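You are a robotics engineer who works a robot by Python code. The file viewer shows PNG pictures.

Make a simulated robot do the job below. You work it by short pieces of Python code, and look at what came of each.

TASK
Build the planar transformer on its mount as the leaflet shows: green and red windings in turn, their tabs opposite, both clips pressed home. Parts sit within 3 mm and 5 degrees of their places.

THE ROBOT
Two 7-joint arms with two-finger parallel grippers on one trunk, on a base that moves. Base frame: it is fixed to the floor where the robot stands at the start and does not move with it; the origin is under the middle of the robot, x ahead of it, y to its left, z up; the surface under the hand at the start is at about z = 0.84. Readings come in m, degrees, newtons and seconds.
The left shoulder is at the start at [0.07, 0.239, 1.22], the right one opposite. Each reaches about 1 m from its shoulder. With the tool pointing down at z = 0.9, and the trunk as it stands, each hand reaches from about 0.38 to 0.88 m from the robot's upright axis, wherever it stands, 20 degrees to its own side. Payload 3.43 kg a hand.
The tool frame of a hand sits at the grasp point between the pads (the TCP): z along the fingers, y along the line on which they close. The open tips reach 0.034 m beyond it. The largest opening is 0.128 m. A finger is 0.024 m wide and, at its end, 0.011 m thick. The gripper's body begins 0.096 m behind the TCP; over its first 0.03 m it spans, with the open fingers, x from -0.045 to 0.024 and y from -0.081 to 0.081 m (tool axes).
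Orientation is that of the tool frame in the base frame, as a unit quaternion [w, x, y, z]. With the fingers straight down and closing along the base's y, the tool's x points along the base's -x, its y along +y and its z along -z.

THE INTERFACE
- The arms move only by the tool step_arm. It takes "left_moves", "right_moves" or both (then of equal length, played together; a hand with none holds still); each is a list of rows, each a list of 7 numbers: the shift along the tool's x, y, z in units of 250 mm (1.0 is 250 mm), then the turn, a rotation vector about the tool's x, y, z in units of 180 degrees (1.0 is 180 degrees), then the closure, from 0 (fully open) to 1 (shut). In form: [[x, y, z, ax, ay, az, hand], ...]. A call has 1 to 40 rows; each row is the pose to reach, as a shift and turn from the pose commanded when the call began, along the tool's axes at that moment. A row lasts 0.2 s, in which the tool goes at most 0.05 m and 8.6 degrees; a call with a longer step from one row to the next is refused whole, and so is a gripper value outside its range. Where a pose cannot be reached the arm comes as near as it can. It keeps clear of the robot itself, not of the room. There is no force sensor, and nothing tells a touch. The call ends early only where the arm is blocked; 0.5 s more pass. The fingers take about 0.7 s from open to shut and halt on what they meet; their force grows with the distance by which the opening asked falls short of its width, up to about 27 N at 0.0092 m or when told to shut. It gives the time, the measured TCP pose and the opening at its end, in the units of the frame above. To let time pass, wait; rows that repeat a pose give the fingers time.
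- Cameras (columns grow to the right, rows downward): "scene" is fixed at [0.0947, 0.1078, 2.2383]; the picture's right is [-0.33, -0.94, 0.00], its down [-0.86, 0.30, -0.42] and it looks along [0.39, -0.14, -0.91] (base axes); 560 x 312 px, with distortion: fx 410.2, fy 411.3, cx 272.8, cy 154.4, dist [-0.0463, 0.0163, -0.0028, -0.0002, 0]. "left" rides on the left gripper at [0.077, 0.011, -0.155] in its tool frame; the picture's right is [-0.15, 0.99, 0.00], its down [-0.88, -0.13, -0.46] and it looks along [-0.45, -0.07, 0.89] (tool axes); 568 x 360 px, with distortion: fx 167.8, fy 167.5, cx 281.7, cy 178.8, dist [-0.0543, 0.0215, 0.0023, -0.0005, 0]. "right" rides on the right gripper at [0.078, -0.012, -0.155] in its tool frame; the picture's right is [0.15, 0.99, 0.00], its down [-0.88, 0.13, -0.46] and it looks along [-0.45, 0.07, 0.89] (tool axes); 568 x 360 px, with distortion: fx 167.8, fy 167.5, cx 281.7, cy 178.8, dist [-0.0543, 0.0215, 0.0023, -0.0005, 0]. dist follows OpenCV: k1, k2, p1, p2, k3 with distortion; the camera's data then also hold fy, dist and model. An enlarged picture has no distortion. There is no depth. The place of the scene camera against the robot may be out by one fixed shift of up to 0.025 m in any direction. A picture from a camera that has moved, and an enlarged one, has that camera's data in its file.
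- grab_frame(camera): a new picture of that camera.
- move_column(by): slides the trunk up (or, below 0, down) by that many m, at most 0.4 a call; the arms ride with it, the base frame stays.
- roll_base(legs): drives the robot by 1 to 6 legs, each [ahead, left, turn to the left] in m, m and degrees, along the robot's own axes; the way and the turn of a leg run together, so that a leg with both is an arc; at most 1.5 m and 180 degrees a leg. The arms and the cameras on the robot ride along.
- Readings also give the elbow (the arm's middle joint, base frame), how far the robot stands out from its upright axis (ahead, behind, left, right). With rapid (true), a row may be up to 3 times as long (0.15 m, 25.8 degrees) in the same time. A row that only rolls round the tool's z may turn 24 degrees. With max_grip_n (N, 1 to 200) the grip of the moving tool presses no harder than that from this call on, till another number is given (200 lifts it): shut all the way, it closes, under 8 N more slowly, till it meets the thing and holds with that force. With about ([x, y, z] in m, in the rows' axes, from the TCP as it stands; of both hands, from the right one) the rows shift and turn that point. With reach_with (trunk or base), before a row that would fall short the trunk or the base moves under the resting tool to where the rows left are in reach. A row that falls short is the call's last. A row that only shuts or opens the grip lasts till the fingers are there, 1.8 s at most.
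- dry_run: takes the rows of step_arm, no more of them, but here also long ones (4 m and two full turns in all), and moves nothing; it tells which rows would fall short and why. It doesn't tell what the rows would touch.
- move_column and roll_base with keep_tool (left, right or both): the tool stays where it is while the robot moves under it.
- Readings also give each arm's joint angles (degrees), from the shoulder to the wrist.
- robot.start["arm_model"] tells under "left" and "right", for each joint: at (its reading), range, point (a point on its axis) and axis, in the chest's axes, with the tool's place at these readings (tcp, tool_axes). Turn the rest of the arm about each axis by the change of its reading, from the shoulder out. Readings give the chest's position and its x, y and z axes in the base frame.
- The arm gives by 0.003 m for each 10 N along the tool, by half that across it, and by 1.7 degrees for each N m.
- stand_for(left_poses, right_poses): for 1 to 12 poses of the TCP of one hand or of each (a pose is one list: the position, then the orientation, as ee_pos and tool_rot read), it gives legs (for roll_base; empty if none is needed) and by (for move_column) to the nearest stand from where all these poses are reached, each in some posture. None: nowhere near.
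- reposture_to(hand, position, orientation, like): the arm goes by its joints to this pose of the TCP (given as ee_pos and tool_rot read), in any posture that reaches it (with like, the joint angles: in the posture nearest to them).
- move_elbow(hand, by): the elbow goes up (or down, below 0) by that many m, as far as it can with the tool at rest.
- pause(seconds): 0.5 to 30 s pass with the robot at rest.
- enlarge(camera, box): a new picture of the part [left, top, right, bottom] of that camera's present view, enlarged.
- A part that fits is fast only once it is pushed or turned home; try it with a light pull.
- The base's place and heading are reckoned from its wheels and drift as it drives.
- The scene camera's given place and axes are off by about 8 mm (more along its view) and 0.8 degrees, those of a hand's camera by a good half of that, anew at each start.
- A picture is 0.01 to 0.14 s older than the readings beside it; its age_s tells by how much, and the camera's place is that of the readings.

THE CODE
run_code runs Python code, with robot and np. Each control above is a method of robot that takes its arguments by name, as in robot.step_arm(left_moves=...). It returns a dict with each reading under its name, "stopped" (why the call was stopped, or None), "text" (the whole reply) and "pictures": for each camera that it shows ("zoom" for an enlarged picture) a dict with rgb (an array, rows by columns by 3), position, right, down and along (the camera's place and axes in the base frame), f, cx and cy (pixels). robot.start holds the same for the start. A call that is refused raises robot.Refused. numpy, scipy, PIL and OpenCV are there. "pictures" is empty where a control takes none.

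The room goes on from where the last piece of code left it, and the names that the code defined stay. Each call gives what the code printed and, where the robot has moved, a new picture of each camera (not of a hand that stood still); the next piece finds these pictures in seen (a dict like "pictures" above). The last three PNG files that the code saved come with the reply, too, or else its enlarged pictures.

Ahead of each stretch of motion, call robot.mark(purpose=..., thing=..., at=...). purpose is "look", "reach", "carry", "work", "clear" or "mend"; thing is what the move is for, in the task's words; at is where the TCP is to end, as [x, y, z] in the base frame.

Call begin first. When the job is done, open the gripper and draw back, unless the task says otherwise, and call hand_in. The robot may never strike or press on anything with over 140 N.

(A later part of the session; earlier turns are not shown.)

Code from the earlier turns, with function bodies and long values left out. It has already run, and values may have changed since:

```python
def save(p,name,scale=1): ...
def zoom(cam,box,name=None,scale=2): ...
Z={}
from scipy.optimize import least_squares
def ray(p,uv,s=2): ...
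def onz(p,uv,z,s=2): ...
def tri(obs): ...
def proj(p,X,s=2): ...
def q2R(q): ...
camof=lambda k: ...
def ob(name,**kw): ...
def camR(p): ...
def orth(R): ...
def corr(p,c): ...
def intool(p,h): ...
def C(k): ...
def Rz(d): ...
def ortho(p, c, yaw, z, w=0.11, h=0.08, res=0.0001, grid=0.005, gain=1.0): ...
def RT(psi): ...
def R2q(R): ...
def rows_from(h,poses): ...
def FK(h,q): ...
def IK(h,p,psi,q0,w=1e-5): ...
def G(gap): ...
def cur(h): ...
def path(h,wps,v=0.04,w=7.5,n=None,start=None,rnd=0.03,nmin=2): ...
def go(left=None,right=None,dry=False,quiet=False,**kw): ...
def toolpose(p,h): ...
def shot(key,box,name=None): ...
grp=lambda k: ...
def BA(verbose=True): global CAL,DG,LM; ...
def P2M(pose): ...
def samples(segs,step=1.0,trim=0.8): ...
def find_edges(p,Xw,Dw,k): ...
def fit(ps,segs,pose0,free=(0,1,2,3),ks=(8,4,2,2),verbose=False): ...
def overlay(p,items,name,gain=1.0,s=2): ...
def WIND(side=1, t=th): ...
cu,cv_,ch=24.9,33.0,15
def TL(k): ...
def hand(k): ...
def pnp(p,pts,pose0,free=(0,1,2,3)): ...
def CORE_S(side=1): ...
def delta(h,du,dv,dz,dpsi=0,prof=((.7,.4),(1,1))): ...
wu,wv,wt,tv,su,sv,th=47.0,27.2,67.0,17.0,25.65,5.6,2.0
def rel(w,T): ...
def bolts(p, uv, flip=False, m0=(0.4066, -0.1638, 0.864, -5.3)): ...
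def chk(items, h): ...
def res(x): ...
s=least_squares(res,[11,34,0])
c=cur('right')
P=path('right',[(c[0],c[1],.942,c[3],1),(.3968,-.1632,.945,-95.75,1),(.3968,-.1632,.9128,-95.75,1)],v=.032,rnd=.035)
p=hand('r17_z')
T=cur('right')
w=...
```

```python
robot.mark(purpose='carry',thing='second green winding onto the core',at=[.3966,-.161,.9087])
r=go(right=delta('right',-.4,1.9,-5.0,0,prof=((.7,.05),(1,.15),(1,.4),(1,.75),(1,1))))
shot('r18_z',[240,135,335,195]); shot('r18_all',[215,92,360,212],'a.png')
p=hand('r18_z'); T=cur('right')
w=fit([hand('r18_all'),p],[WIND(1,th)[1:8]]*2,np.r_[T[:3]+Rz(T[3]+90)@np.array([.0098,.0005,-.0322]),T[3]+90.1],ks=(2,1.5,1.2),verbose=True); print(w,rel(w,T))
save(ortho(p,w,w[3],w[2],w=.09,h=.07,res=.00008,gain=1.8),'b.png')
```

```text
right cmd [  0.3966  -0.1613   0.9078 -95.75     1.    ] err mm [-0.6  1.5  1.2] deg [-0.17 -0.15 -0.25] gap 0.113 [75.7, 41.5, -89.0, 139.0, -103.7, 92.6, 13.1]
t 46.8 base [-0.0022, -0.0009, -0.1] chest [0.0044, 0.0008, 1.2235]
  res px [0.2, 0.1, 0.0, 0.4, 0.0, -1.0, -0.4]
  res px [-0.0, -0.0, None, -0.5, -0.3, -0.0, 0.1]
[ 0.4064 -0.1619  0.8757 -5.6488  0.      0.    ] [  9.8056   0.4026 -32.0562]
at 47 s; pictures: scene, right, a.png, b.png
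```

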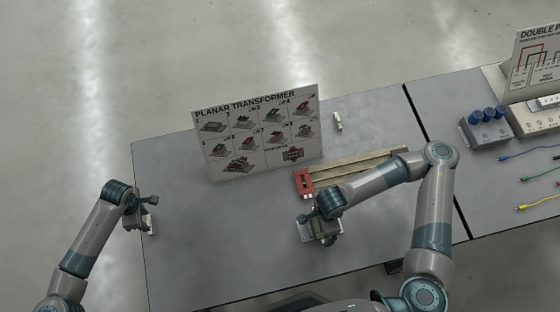

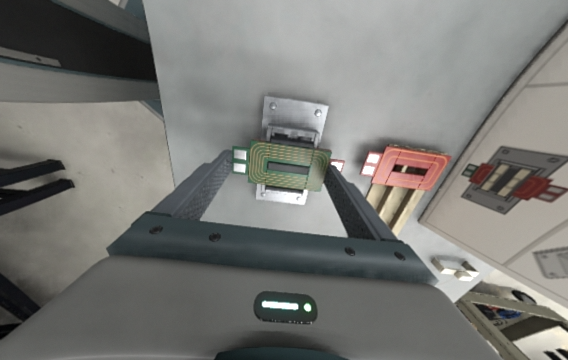

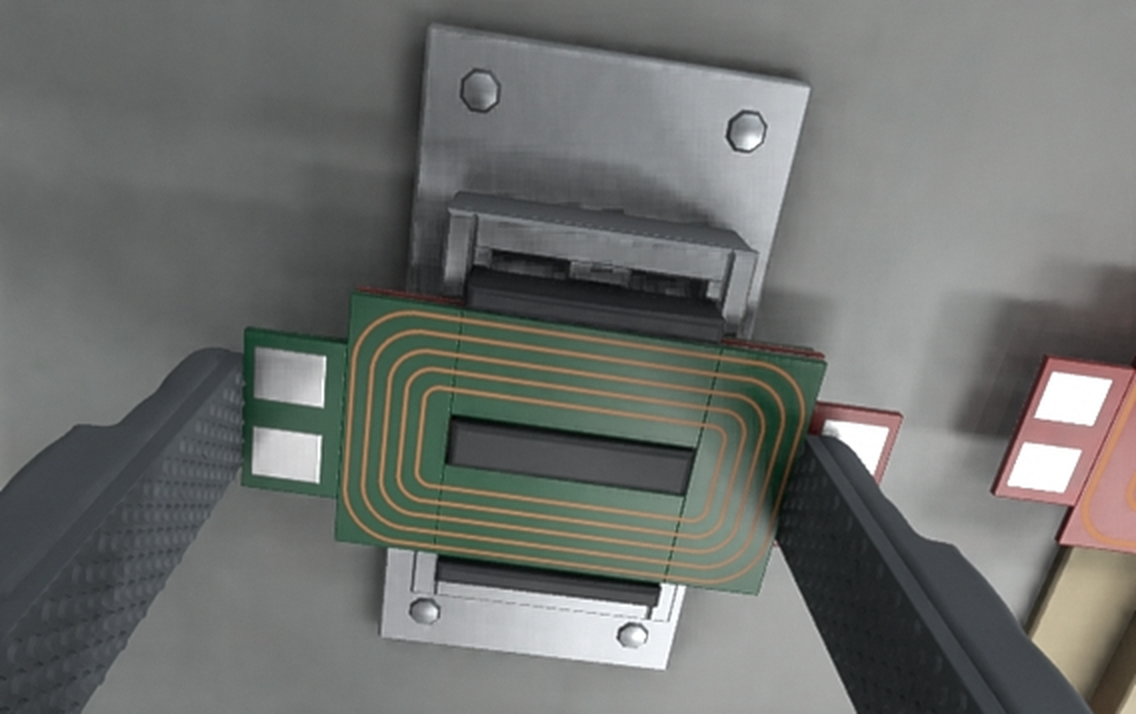

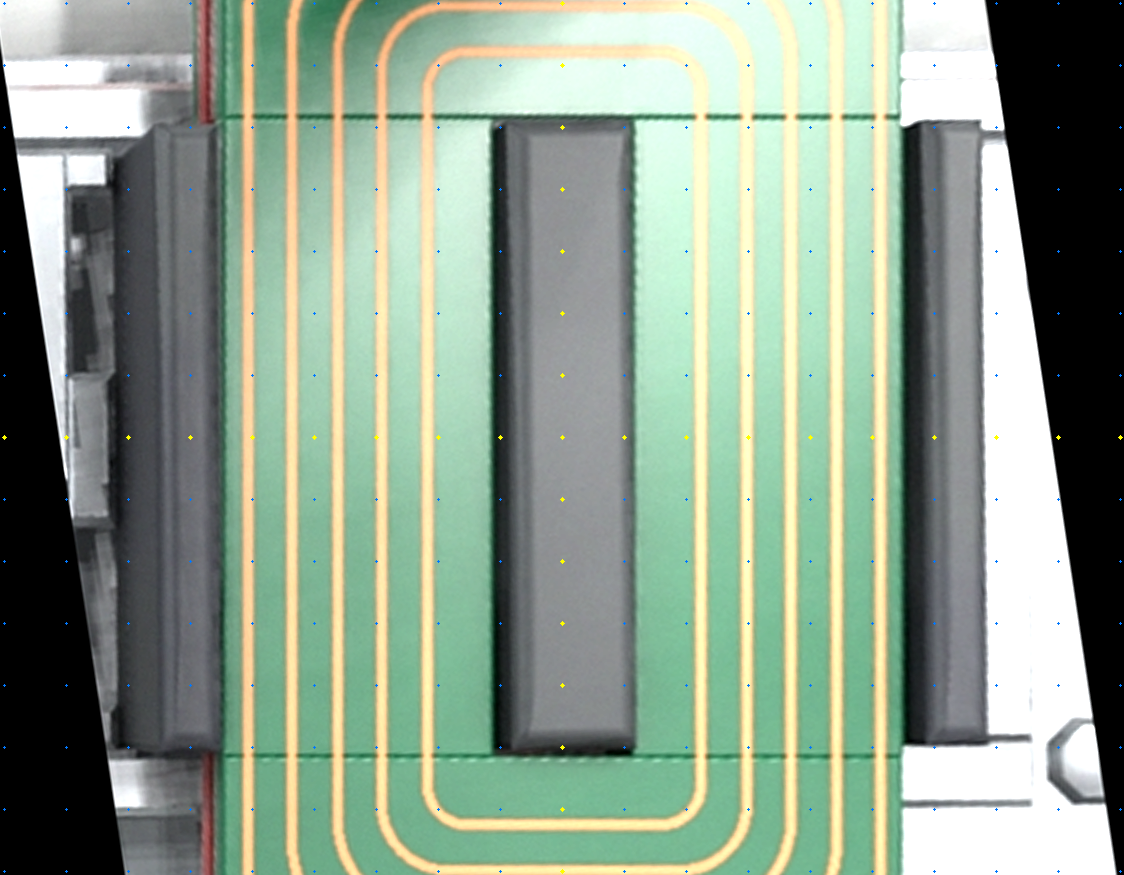

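```python
r1h=fit(hand('r10_R1'),WIND(-1,th),[.5768,-.166,.856,-5.3],ks=(4,2,1.5),verbose=True); print(r1h)
robot.mark(purpose='clear',thing='second green winding',at=[.3966,-.161,.9087])
c=cur('right'); o=c.copy(); o[4]=0
r=go(right=[o],quiet=True)
shot('r19_z',[240,135,335,195],'b.png')
robot.mark(purpose='reach',thing='second red winding',at=[.566,-.1638,.890])
T=(.5664,-.1652,.8895,-95.35,0)
P=path('right',[(c[0],c[1],.952,c[3],0),(T[0],T[1],.952,T[3],0),T],v=.032,rnd=.03)
r=go(right=P)
shot('r20_w',[215,130,345,212],'a.png'); shot('r20_m',[0,70,200,230],'c.png')
p=hand('r20_w'); T=cur('right')
```

```text
res px [-0.1, -0.2, 0.1, -0.0, 0.0, 0.2, 0.0, -0.2, 0.3, 0.4, -0.2, -0.8]
[ 0.5756 -0.1658  0.8566 -5.2172  0.      0.    ]
right cmd [  0.5664  -0.1652   0.8895 -95.35     0.    ] err mm [-0.1  0.6  0.7] deg [-0.16  0.01 -0.16] gap 0.1279 [77.8, 37.2, -87.8, 108.5, -101.1, 88.2, -13.2]
t 50.0 base [-0.0022, -0.0009, -0.1] chest [0.0052, 0.001, 1.2196]
at 50 s; pictures: scene, right, b.png, a.png, c.png
```

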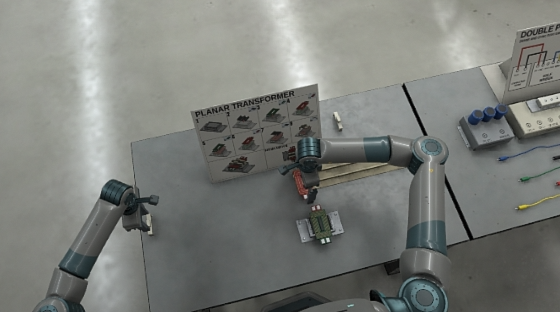

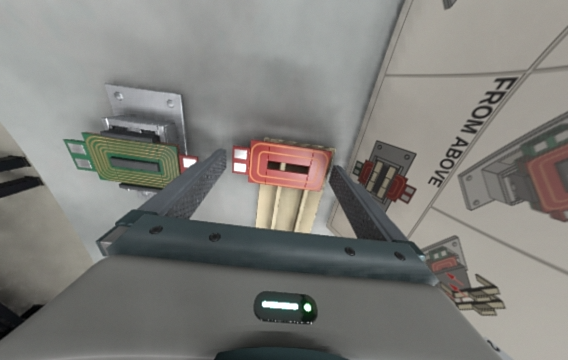

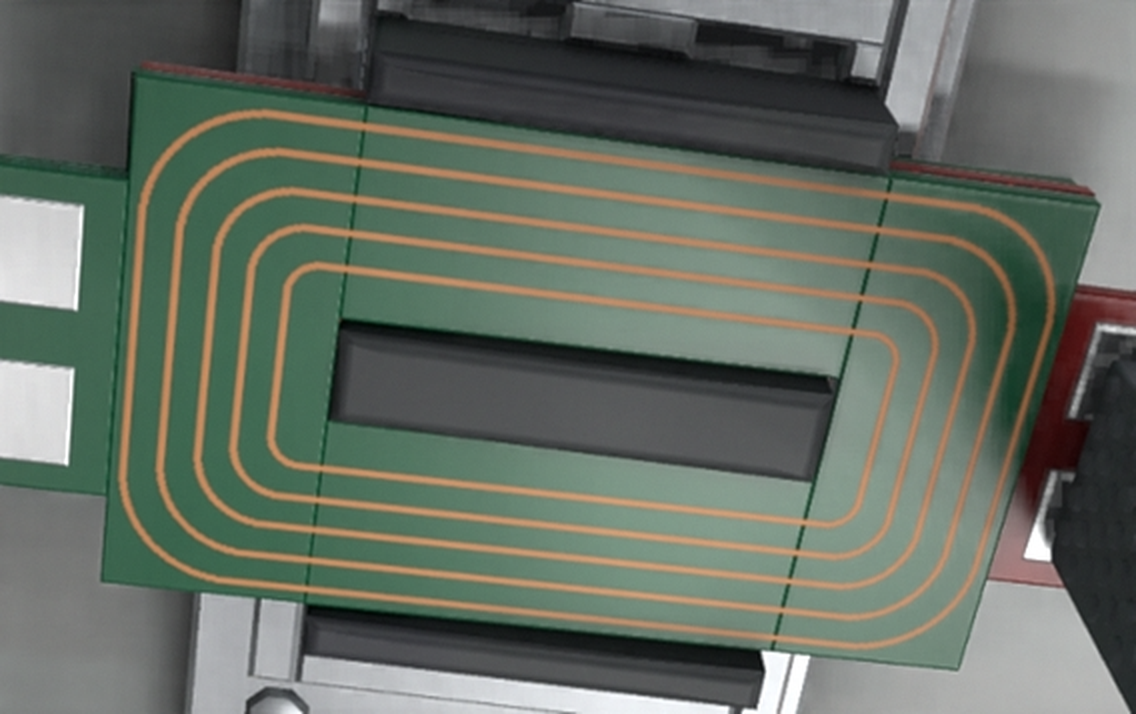

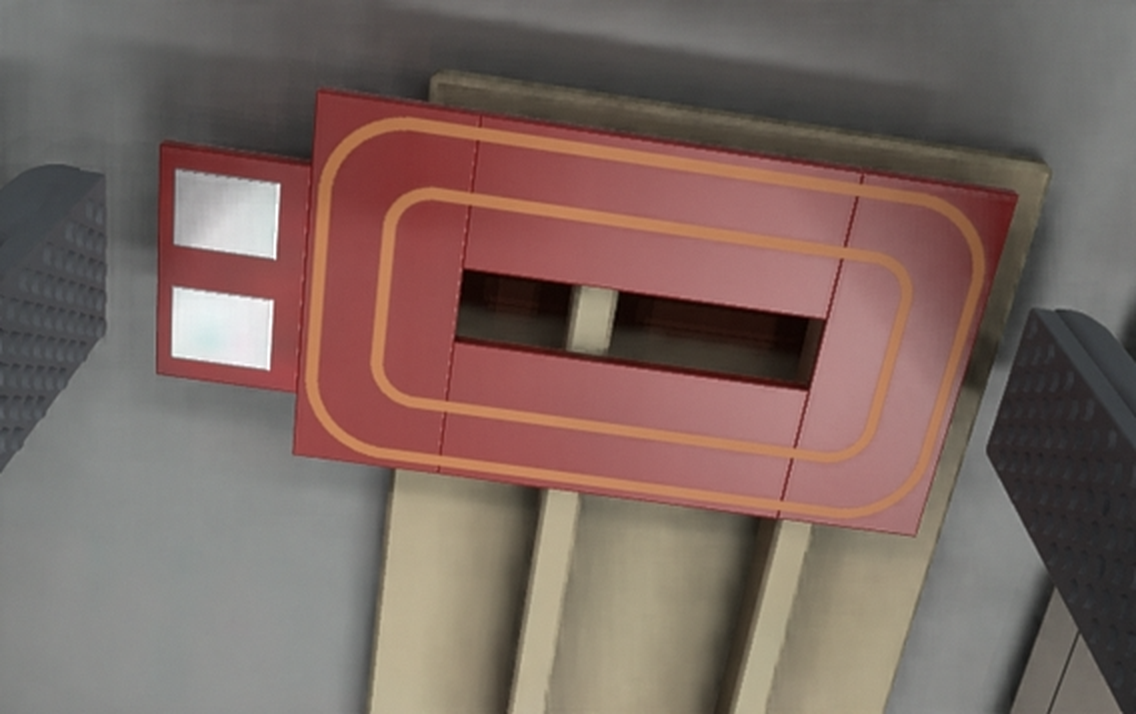

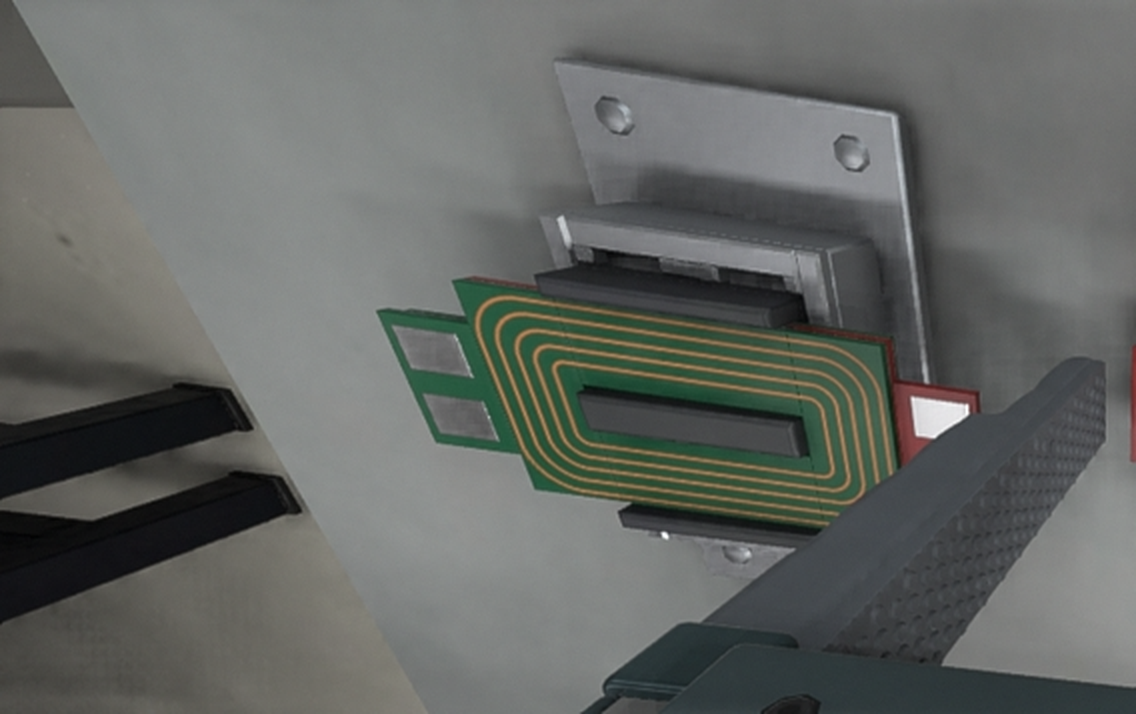

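```python
w=pnp(p,[((-wu,-wv,0),(293,454)),((wu,-wv,0),(916,535)),((-wt,-tv,0),(157,373)),((wu,wv,0),(1017,196)),((-wu,wv,0),(316,96)),((-wt,tv,0),(161,148))],np.r_[T[:3]+[.01,0,-.033],-5.4]); print(rel(w,T))
w=fit(p,WIND(1,th)[:8],w[:4],ks=(1.5,1.2),verbose=True); print(w,rel(w,T))
shot('r20_mz',[60,120,200,200],'a.png')
q=hand('r20_m')
g=pnp(q,[((-wu,wv,0),(452,281)),((-wt,tv,0),(377,311)),((-wt,-tv,0),(436,442)),((-wu,-wv,0),(534,488)),((wu,wv,0),(880,346))],[.4066,-.164,.872,-5.7]); print(g)
print((q['position']-g[:3])@Rz(g[3])*1000)
save(ortho(hand('r20_mz'),g,g[3],g[2],w=.09,h=.11,res=.0001,gain=1.8),'b.png')
```

```text
pnp res [ 0.7  1.9 -1.6  0.8  0.7  3.  -0.9 -0.8  1.  -3.  -0.  -1.4]
[ 10.1575  -0.2001 -34.0067]
  res px [-0.0, 0.1, -0.1, 0.1, -0.2, 0.1, -0.8, -0.0]
[ 0.5763 -0.1661  0.8559 -5.3282  0.      0.    ] [  9.9457   0.0214 -33.6001]
  pnp res [ 0.3 -0.8 -0.3 -1.   0.2  0.4  0.6  1.1 -0.8  0.5]
[ 0.4066 -0.1627  0.8738 -6.1495  0.      0.    ]
[148.1253  93.9008 168.4077]
at 50 s; pictures: a.png, b.png
```

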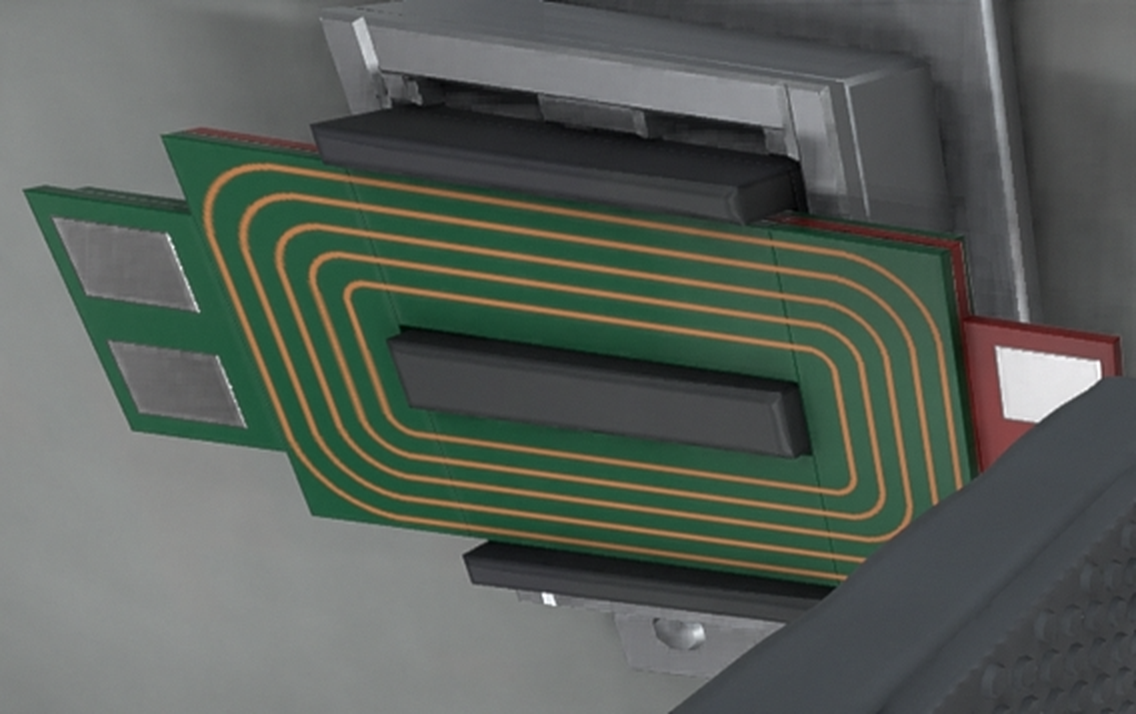

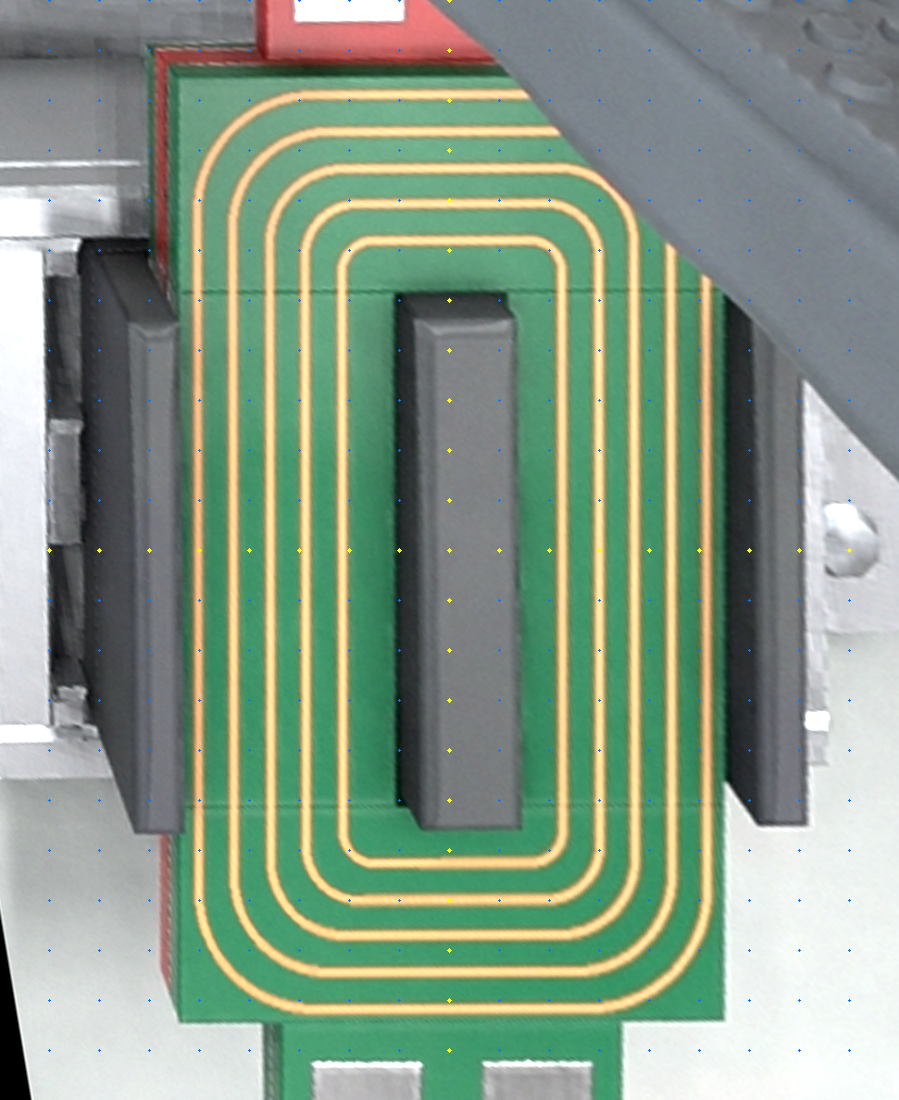

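```python
c=cur('right'); c[4]=1
r=go(right=[c])
shot('r21_w',[215,130,345,212])
p=hand('r21_w'); T=cur('right')
w=fit(p,WIND(1,2.3)[:8],np.r_[T[:3]+Rz(T[3]+90)@np.array([.0099,0,-.0337]),-5.3],ks=(2,1.5,1.2),verbose=True); print(w,rel(w,T))
overlay(p,[(WIND(1,2.3),w)],'a.png')
```

```text
right cmd [  0.5664  -0.1652   0.8895 -95.35     1.    ] err mm [0.1 0.4 0.8] deg [-0.16  0.01 -0.16] gap 0.1133 [77.8, 37.3, -87.8, 108.5, -101.1, 88.2, -13.4]
t 51.2 base [-0.0022, -0.0009, -0.1] chest [0.0051, 0.0013, 1.2196]
  res px [-0.1, 0.2, -0.3, 0.6, -0.3, 0.1, 0.0, -0.6]
[ 0.5763 -0.1659  0.8558 -5.4357  0.      0.    ] [  9.9608   0.2352 -33.7313]
at 51 s; pictures: scene, right, a.png
```

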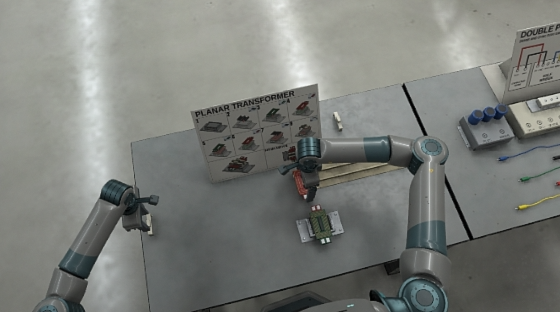

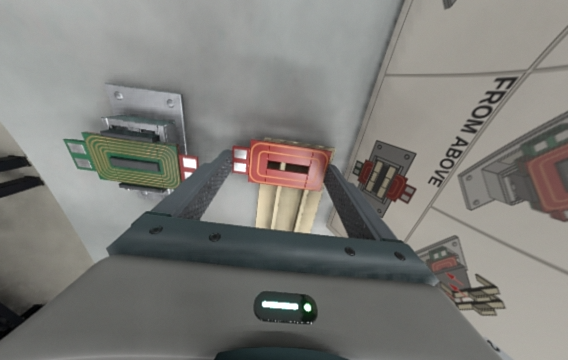

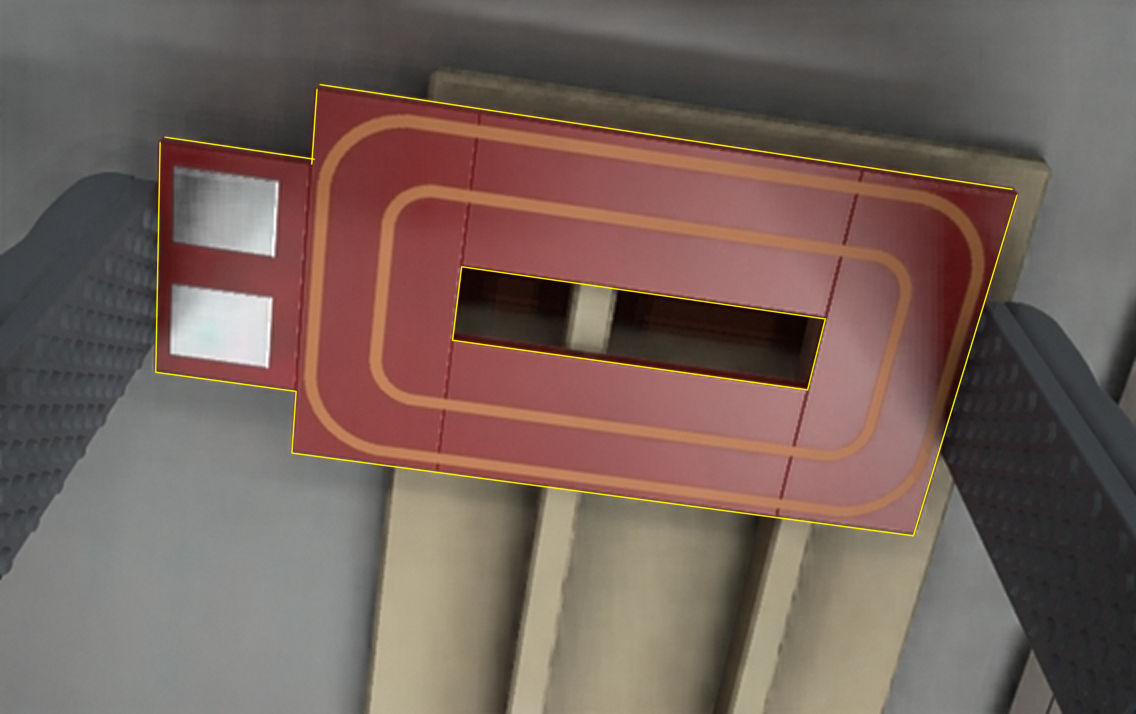

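```python
robot.mark(purpose='carry',thing='second red winding to the core, tabs opposite',at=[.4168,-.161,.9145])
c=cur('right')
P=path('right',[(c[0],c[1],.915,c[3],1),(.55,-.165,.944,c[3]+25,1),(.425,-.163,.944,c[3]+160,1),(.4169,-.1624,.928,84.45,1),(.4169,-.1624,.9137,84.45,1)],v=.02,w=8.4,rnd=.02)
print(len(P),np.abs(np.diff(np.array(P)[:,3])).max()); go(right=P,dry=True)
r=go(right=P)
shot('r22_z',[240,135,335,195]); shot('r22_all',[215,92,360,212],'a.png')
p=hand('r22_z'); T=cur('right')
w=fit([hand('r22_all'),p],[WIND(1,th)[:8]]*2,np.r_[T[:3]+Rz(T[3]+90)@np.array([.0099,.0003,-.0337]),T[3]+89.9],ks=(2,1.5,1.2),verbose=True); print(w,rel(w,T))
save(ortho(p,w,w[3],w[2],w=.09,h=.07,res=.00008,gain=1.8),'b.png')
print((p['position']-w[:3])@Rz(w[3])*1000)
```

```text
25 8.153070715567061
every row is in reach
right cmd [ 0.4169 -0.1624  0.9137 84.45    1.    ] err mm [0.4 0.8 0.7] deg [-0.15  0.17 -0.2 ] gap 0.1132 [81.9, 41.4, -94.2, 135.6, -101.1, 87.9, -169.7]
t 56.5 base [-0.0022, -0.0009, -0.1] chest [0.0054, 0.0009, 1.2227]
  res px [-0.5, 0.3, 0.0, -0.1, 0.5, 0.2, 0.2, -0.0]
  res px [0.1, -0.1, -0.2, None, 0.4, -0.4, 0.3, 0.1]
[  0.407   -0.162    0.8804 174.3762   0.       0.    ] [  9.9119   0.5913 -33.2737]
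[-19.9801  78.822  185.9974]
at 57 s; pictures: scene, right, a.png, b.png
```

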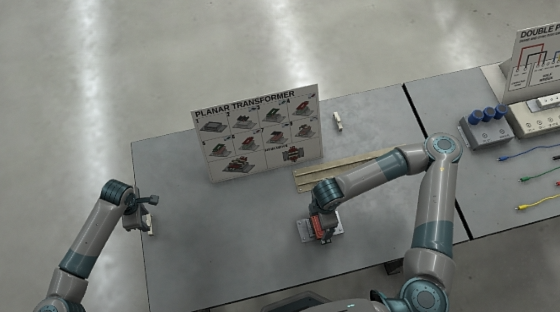

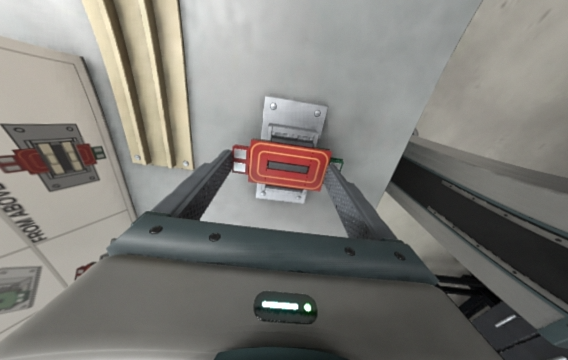

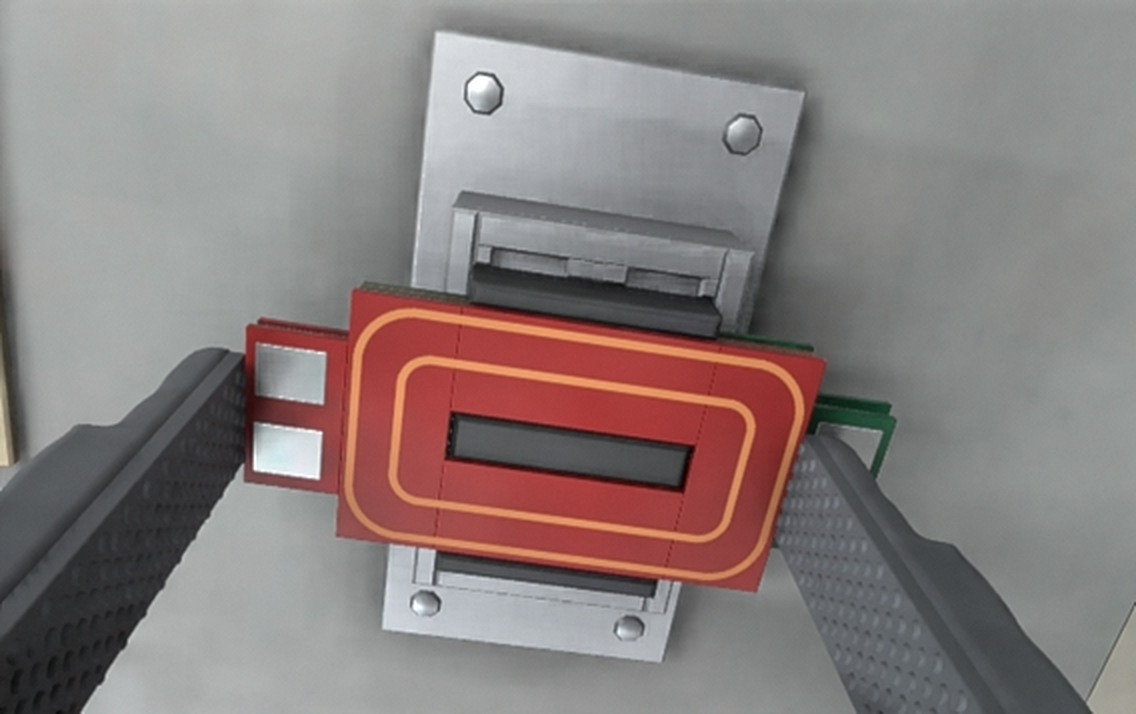

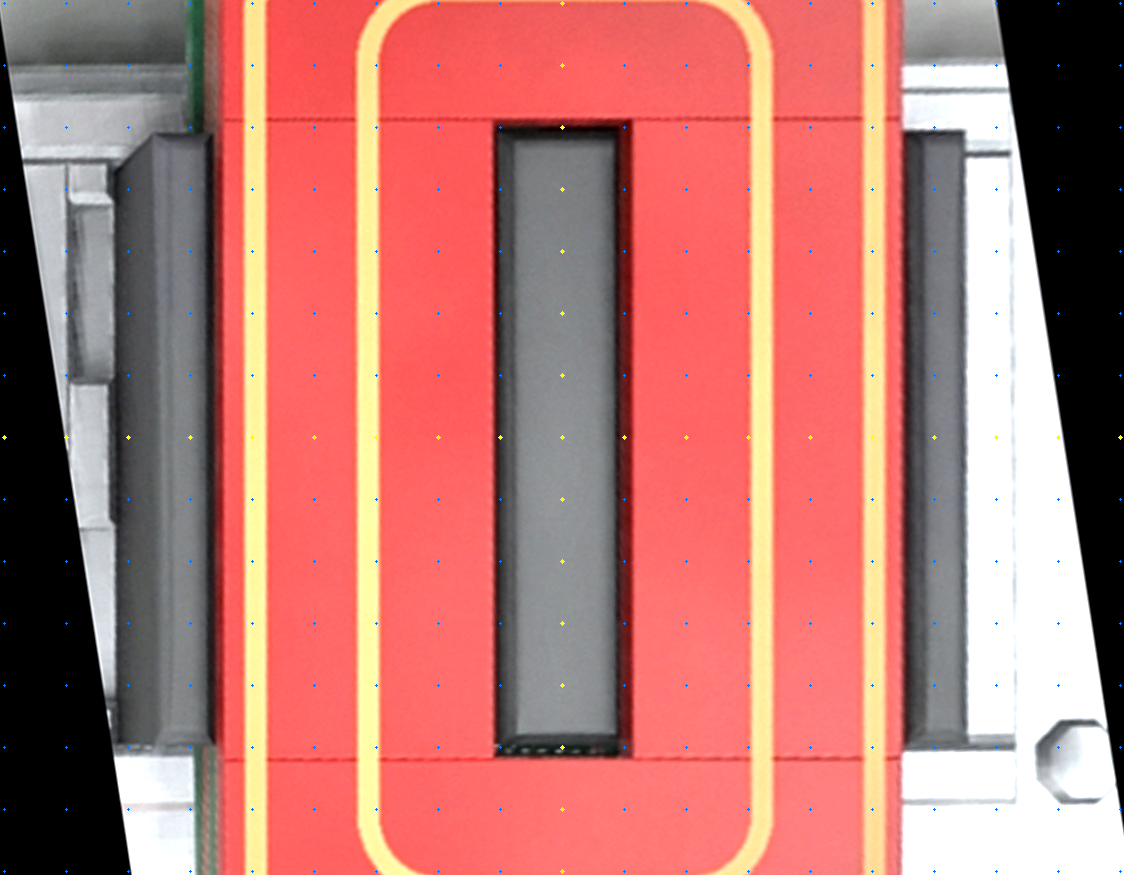

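```python
robot.mark(purpose='carry',thing='second red winding onto the core',at=[.4166,-.1605,.912])
r=go(right=delta('right',-.35,.75,-2.5,.17,prof=((1,.1),(1,.5),(1,1))))
shot('r23_z',[240,135,335,195],'a.png'); shot('r23_all',[215,92,360,212])
p=hand('r23_z'); T=cur('right')
w=fit([hand('r23_all'),p],[WIND(1,th)[1:8]]*2,np.r_[T[:3]+Rz(T[3]+90)@np.array([.0099,.0004,-.0335]),T[3]+89.9],ks=(2,1.5,1.2),verbose=True); print(w,rel(w,T))
save(ortho(p,w,w[3],w[2],w=.09,h=.07,res=.00008,gain=1.8),'b.png')
```

```text
right cmd [ 0.4166 -0.1616  0.9112 84.62    1.    ] err mm [ 0.3  1.1 -0.1] deg [-0.23  0.25  0.27] gap 0.1132 [81.7, 41.2, -94.4, 135.6, -101.4, 87.8, -170.0]
t 57.5 base [-0.0022, -0.0009, -0.1] chest [0.0053, 0.0008, 1.2227]
  res px [0.2, 0.1, -0.4, 0.5, 0.1, 0.1, -1.0]
  res px [-0.2, -0.0, None, 0.1, -0.4, 0.1, 0.2]
[  0.4067  -0.1614   0.878  174.5342   0.       0.    ] [  9.8815   0.667  -33.154 ]
at 58 s; pictures: scene, a.png, b.png
```

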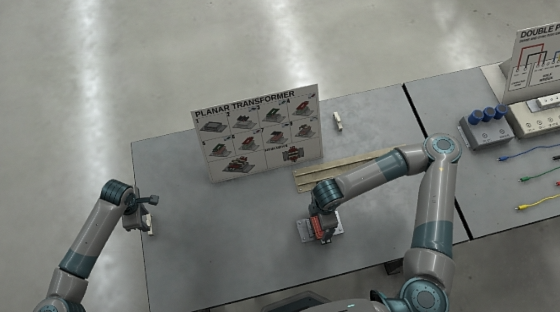

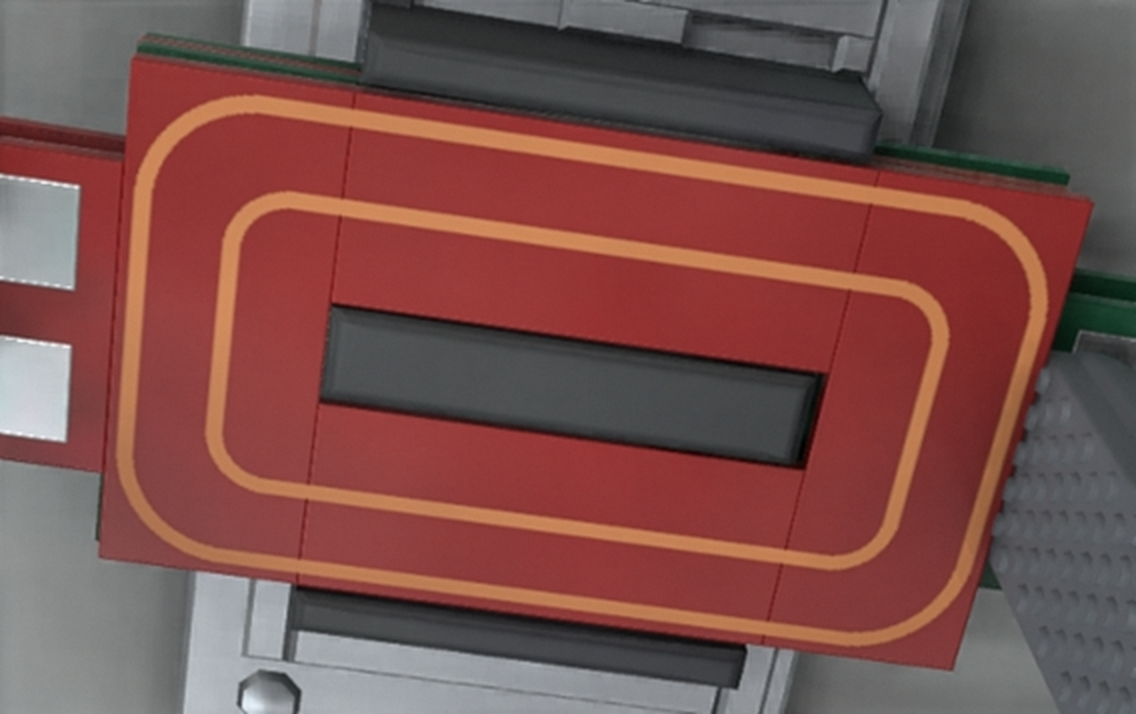

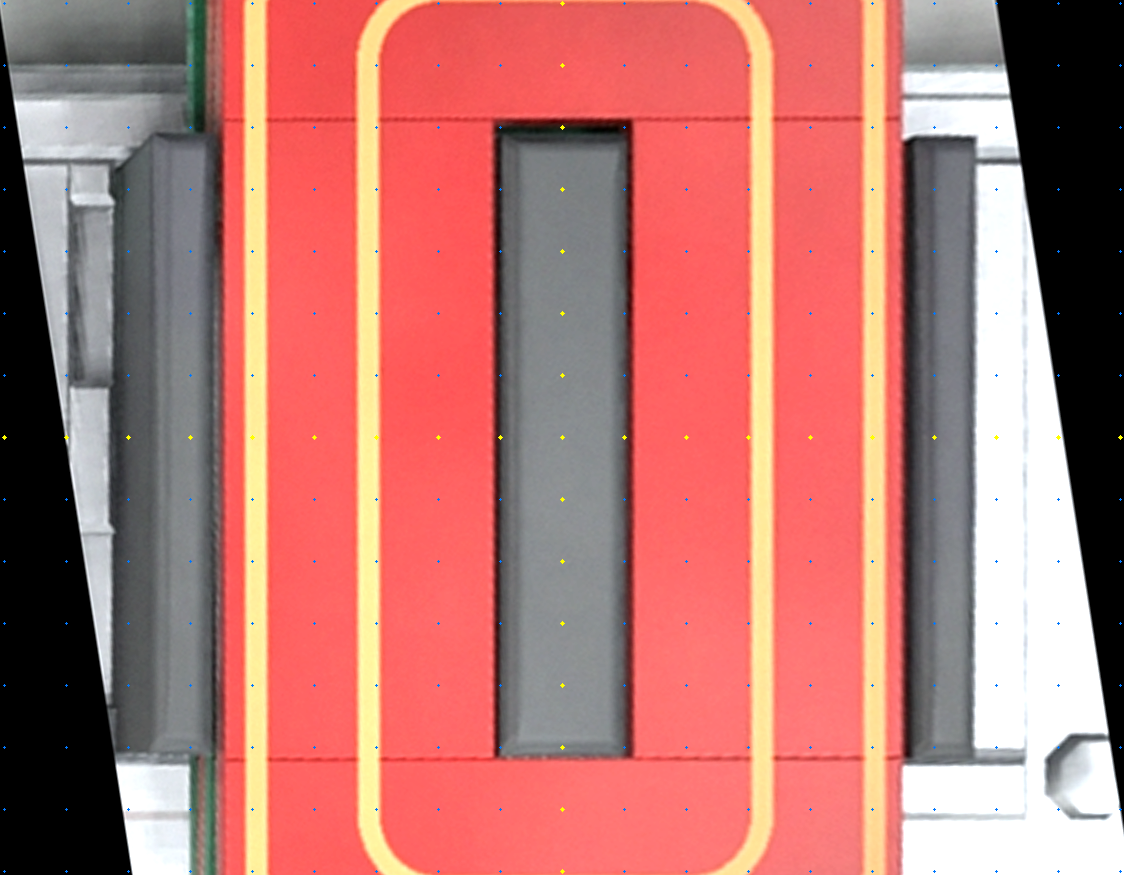

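```python
robot.mark(purpose='clear',thing='second red winding',at=[.4166,-.1605,.912])
c=cur('right'); c[4]=0
r=go(right=[c])
shot('r24_z',[240,135,335,195],'a.png')
# the plate on the rack, from the pictures taken earlier
save(Z['r1_plate'],'b.png',2)
shot('s24_p',[365,138,449,185],'c.png');
```

```text
right cmd [ 0.4166 -0.1616  0.9112 84.62    0.    ] err mm [ 0.1  1.  -0.3] deg [0.33 0.15 0.11] gap 0.1277 [81.5, 41.6, -94.3, 135.7, -101.6, 87.4, -170.2]
t 58.1 base [-0.0022, -0.0009, -0.1] chest [0.0053, 0.0009, 1.2227]
at 58 s; pictures: scene, right, a.png, b.png, c.png
```

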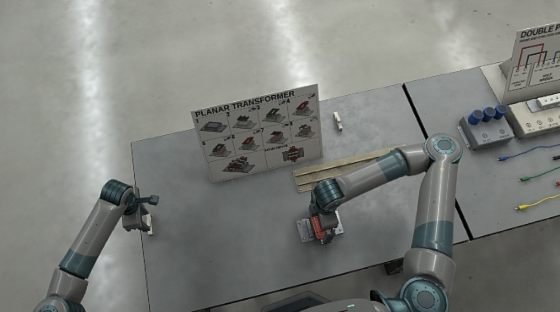

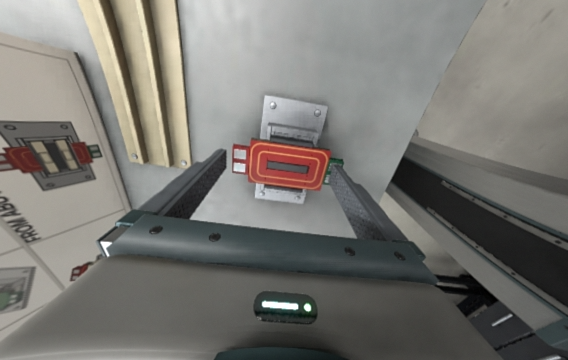

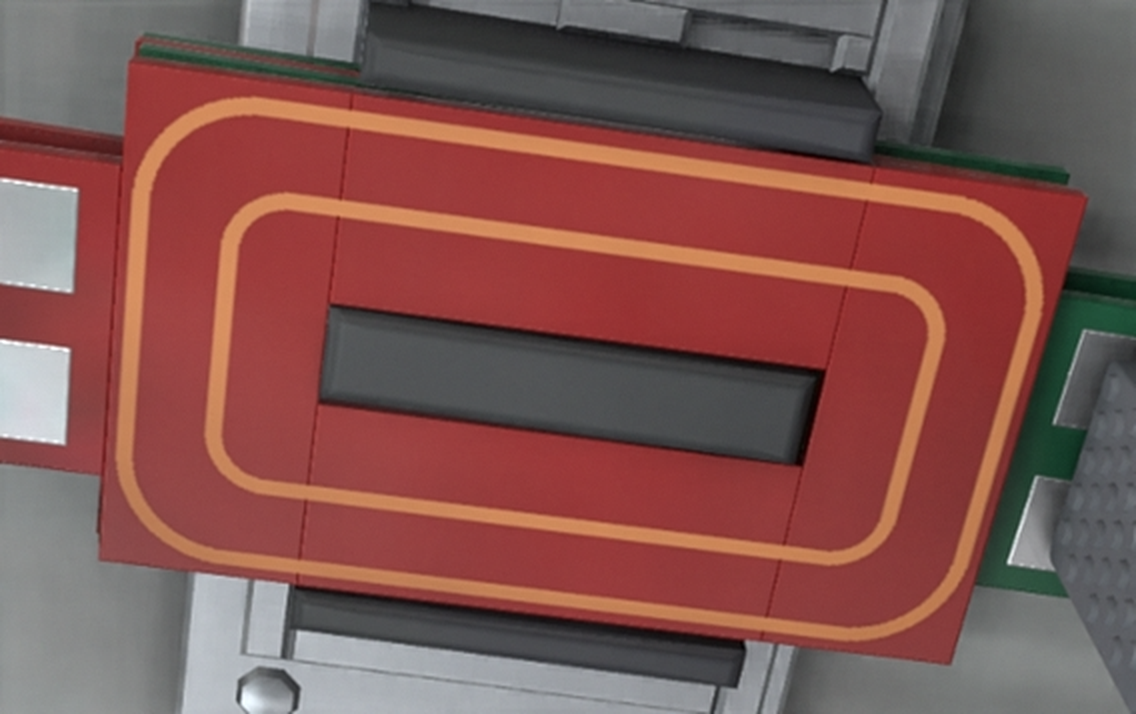

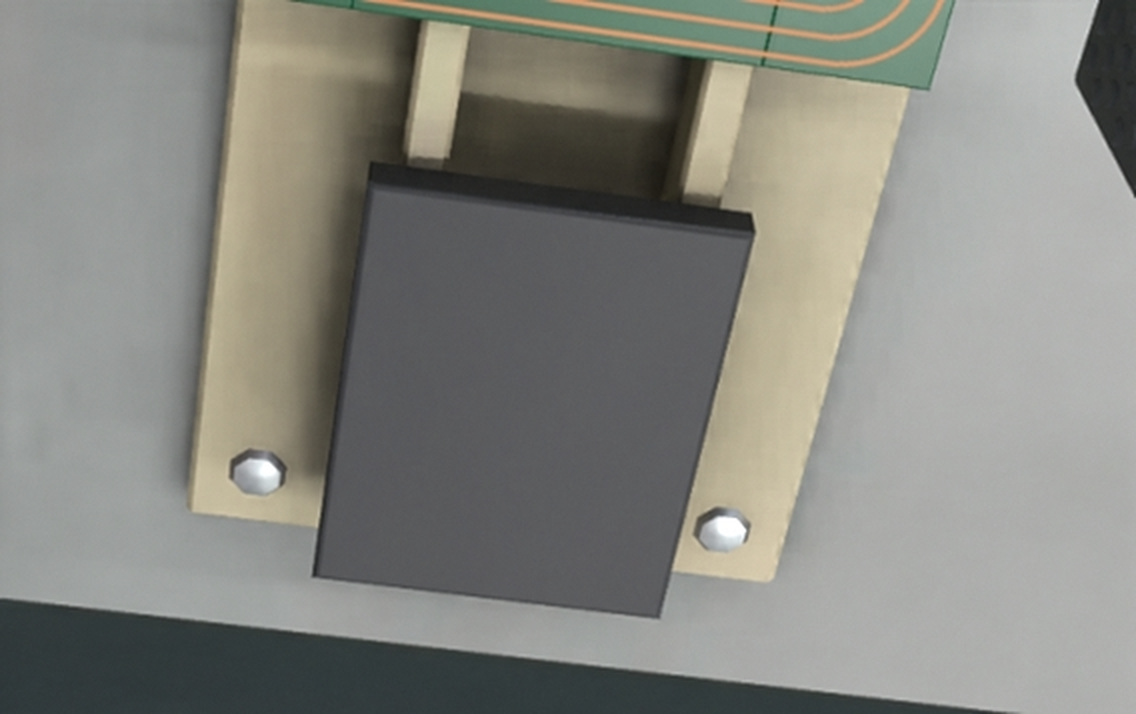

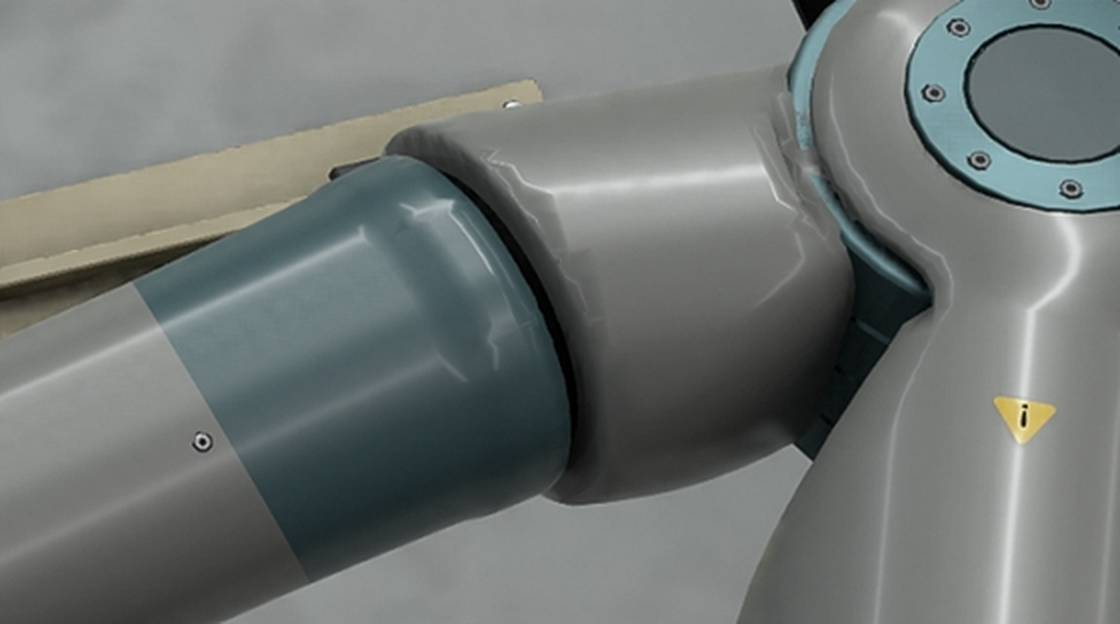

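```python
q=hand('r1_plate')
pl=pnp(q,[((-cu,33,-.4),(369,182)),((cu,33,-.4),(755,234)),((cu,-33,-.4),(660,618)),((-cu,-33,-.4),(312,576))],[.55,-.535,.858,-5.4]); print(pl)
for uv,X in (((371,162),(-cu,33)),((752,214),(cu,33))):
    def res(x): return proj(q,pl[:3]+Rz(pl[3])@np.array([X[0],X[1],x[0]])/1000)[0]-uv
    s=least_squares(res,[-4]); print('thick',s.x,s.fun)
g2h=fit(hand('r1_G2'),WIND(1,th)[:8],[.5553,-.456,.8552,-5.6],ks=(3,2,1.5)); print(g2h)
p=hand('r24_z')
w2=pnp(p,[((-wu,-wv,0),(100,559)),((wu,-wv,0),(950,664)),((wu,wv,0),(1087,198)),((-wu,wv,0),(127,66))],w[:4],free=(0,1,2,3,4,5)); print(w2,w)
w3=pnp(hand('r23_z'),[((-wu,-wv,0),(99,556)),((wu,-wv,0),(953,669)),((wu,wv,0),(1093,204)),((-wu,wv,0),(130,63))],w[:4],free=(0,1,2,3,4,5)); print(w3)
```

```text
pnp res [-0.1 -0.1  0.4 -0.4 -1.1 -0.1  0.7  0.6]
[ 0.5517 -0.539   0.8593 -5.6506  0.      0.    ]
thick [-5.2809] [0.5078 0.0665]
thick [-5.0687] [-0.3914  0.0754]
[ 0.5553 -0.4562  0.8561 -5.628   0.      0.    ]
  pnp res [ 0.6  0.5 -0.  -0.3 -0.1  0.5 -0.4 -0.7]
[  0.407   -0.1608   0.8768 175.2465   0.7952  -0.0482] [  0.4067  -0.1614   0.878  174.5342   0.       0.    ]
  pnp res [ 1.4  0.8 -1.2  0.2  0.5 -0.1 -0.7 -0.8]
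[  0.4068  -0.161    0.8776 174.9174   1.0965  -0.5235]
at 58 s; pictures: none, as the robot has not moved
```

```python
robot.mark(purpose='reach',thing='I plate of the core',at=[.552,-.5365,.893])
c=cur('right'); T=(.552,-.5376,.8922,-5.45,G(.086))
P=path('right',[(c[0],c[1],.952,c[3],0),(T[0],T[1],.955,T[3],T[4]),T],v=.04,w=8.2,rnd=.028)
print(len(P),np.abs(np.diff(np.array(P)[:,3])).max()); print(np.array(P)[:4]); go(right=P,dry=True)
r=go(right=P)
shot('r25_p',[240,135,335,195],'a.png'); shot('s25_m',[278,200,362,252],'b.png'); shot('s25_z',[295,203,345,246],'c.png');
```

```text
15 7.900161408104781
[[ 0.4166 -0.1616  0.9305 84.62    0.    ]
 [ 0.425  -0.185   0.9521 79.0126  0.0204]
 [ 0.4369 -0.218   0.9524 71.1125  0.0492]
 [ 0.4488 -0.251   0.9527 63.2123  0.078 ]]
every row is in reach
right cmd [ 0.552  -0.5376  0.8922 -5.45    0.3281] err mm [ 0.5  2.  -0.5] deg [ 0.24  0.22 -0.05] gap 0.0864 [79.3, 72.0, -90.0, 94.7, -94.0, 80.1, -151.4]
t 62.4 base [-0.0022, -0.0009, -0.1] chest [0.0046, -0.0006, 1.2208]
at 62 s; pictures: scene, right, a.png, b.png, c.png
```

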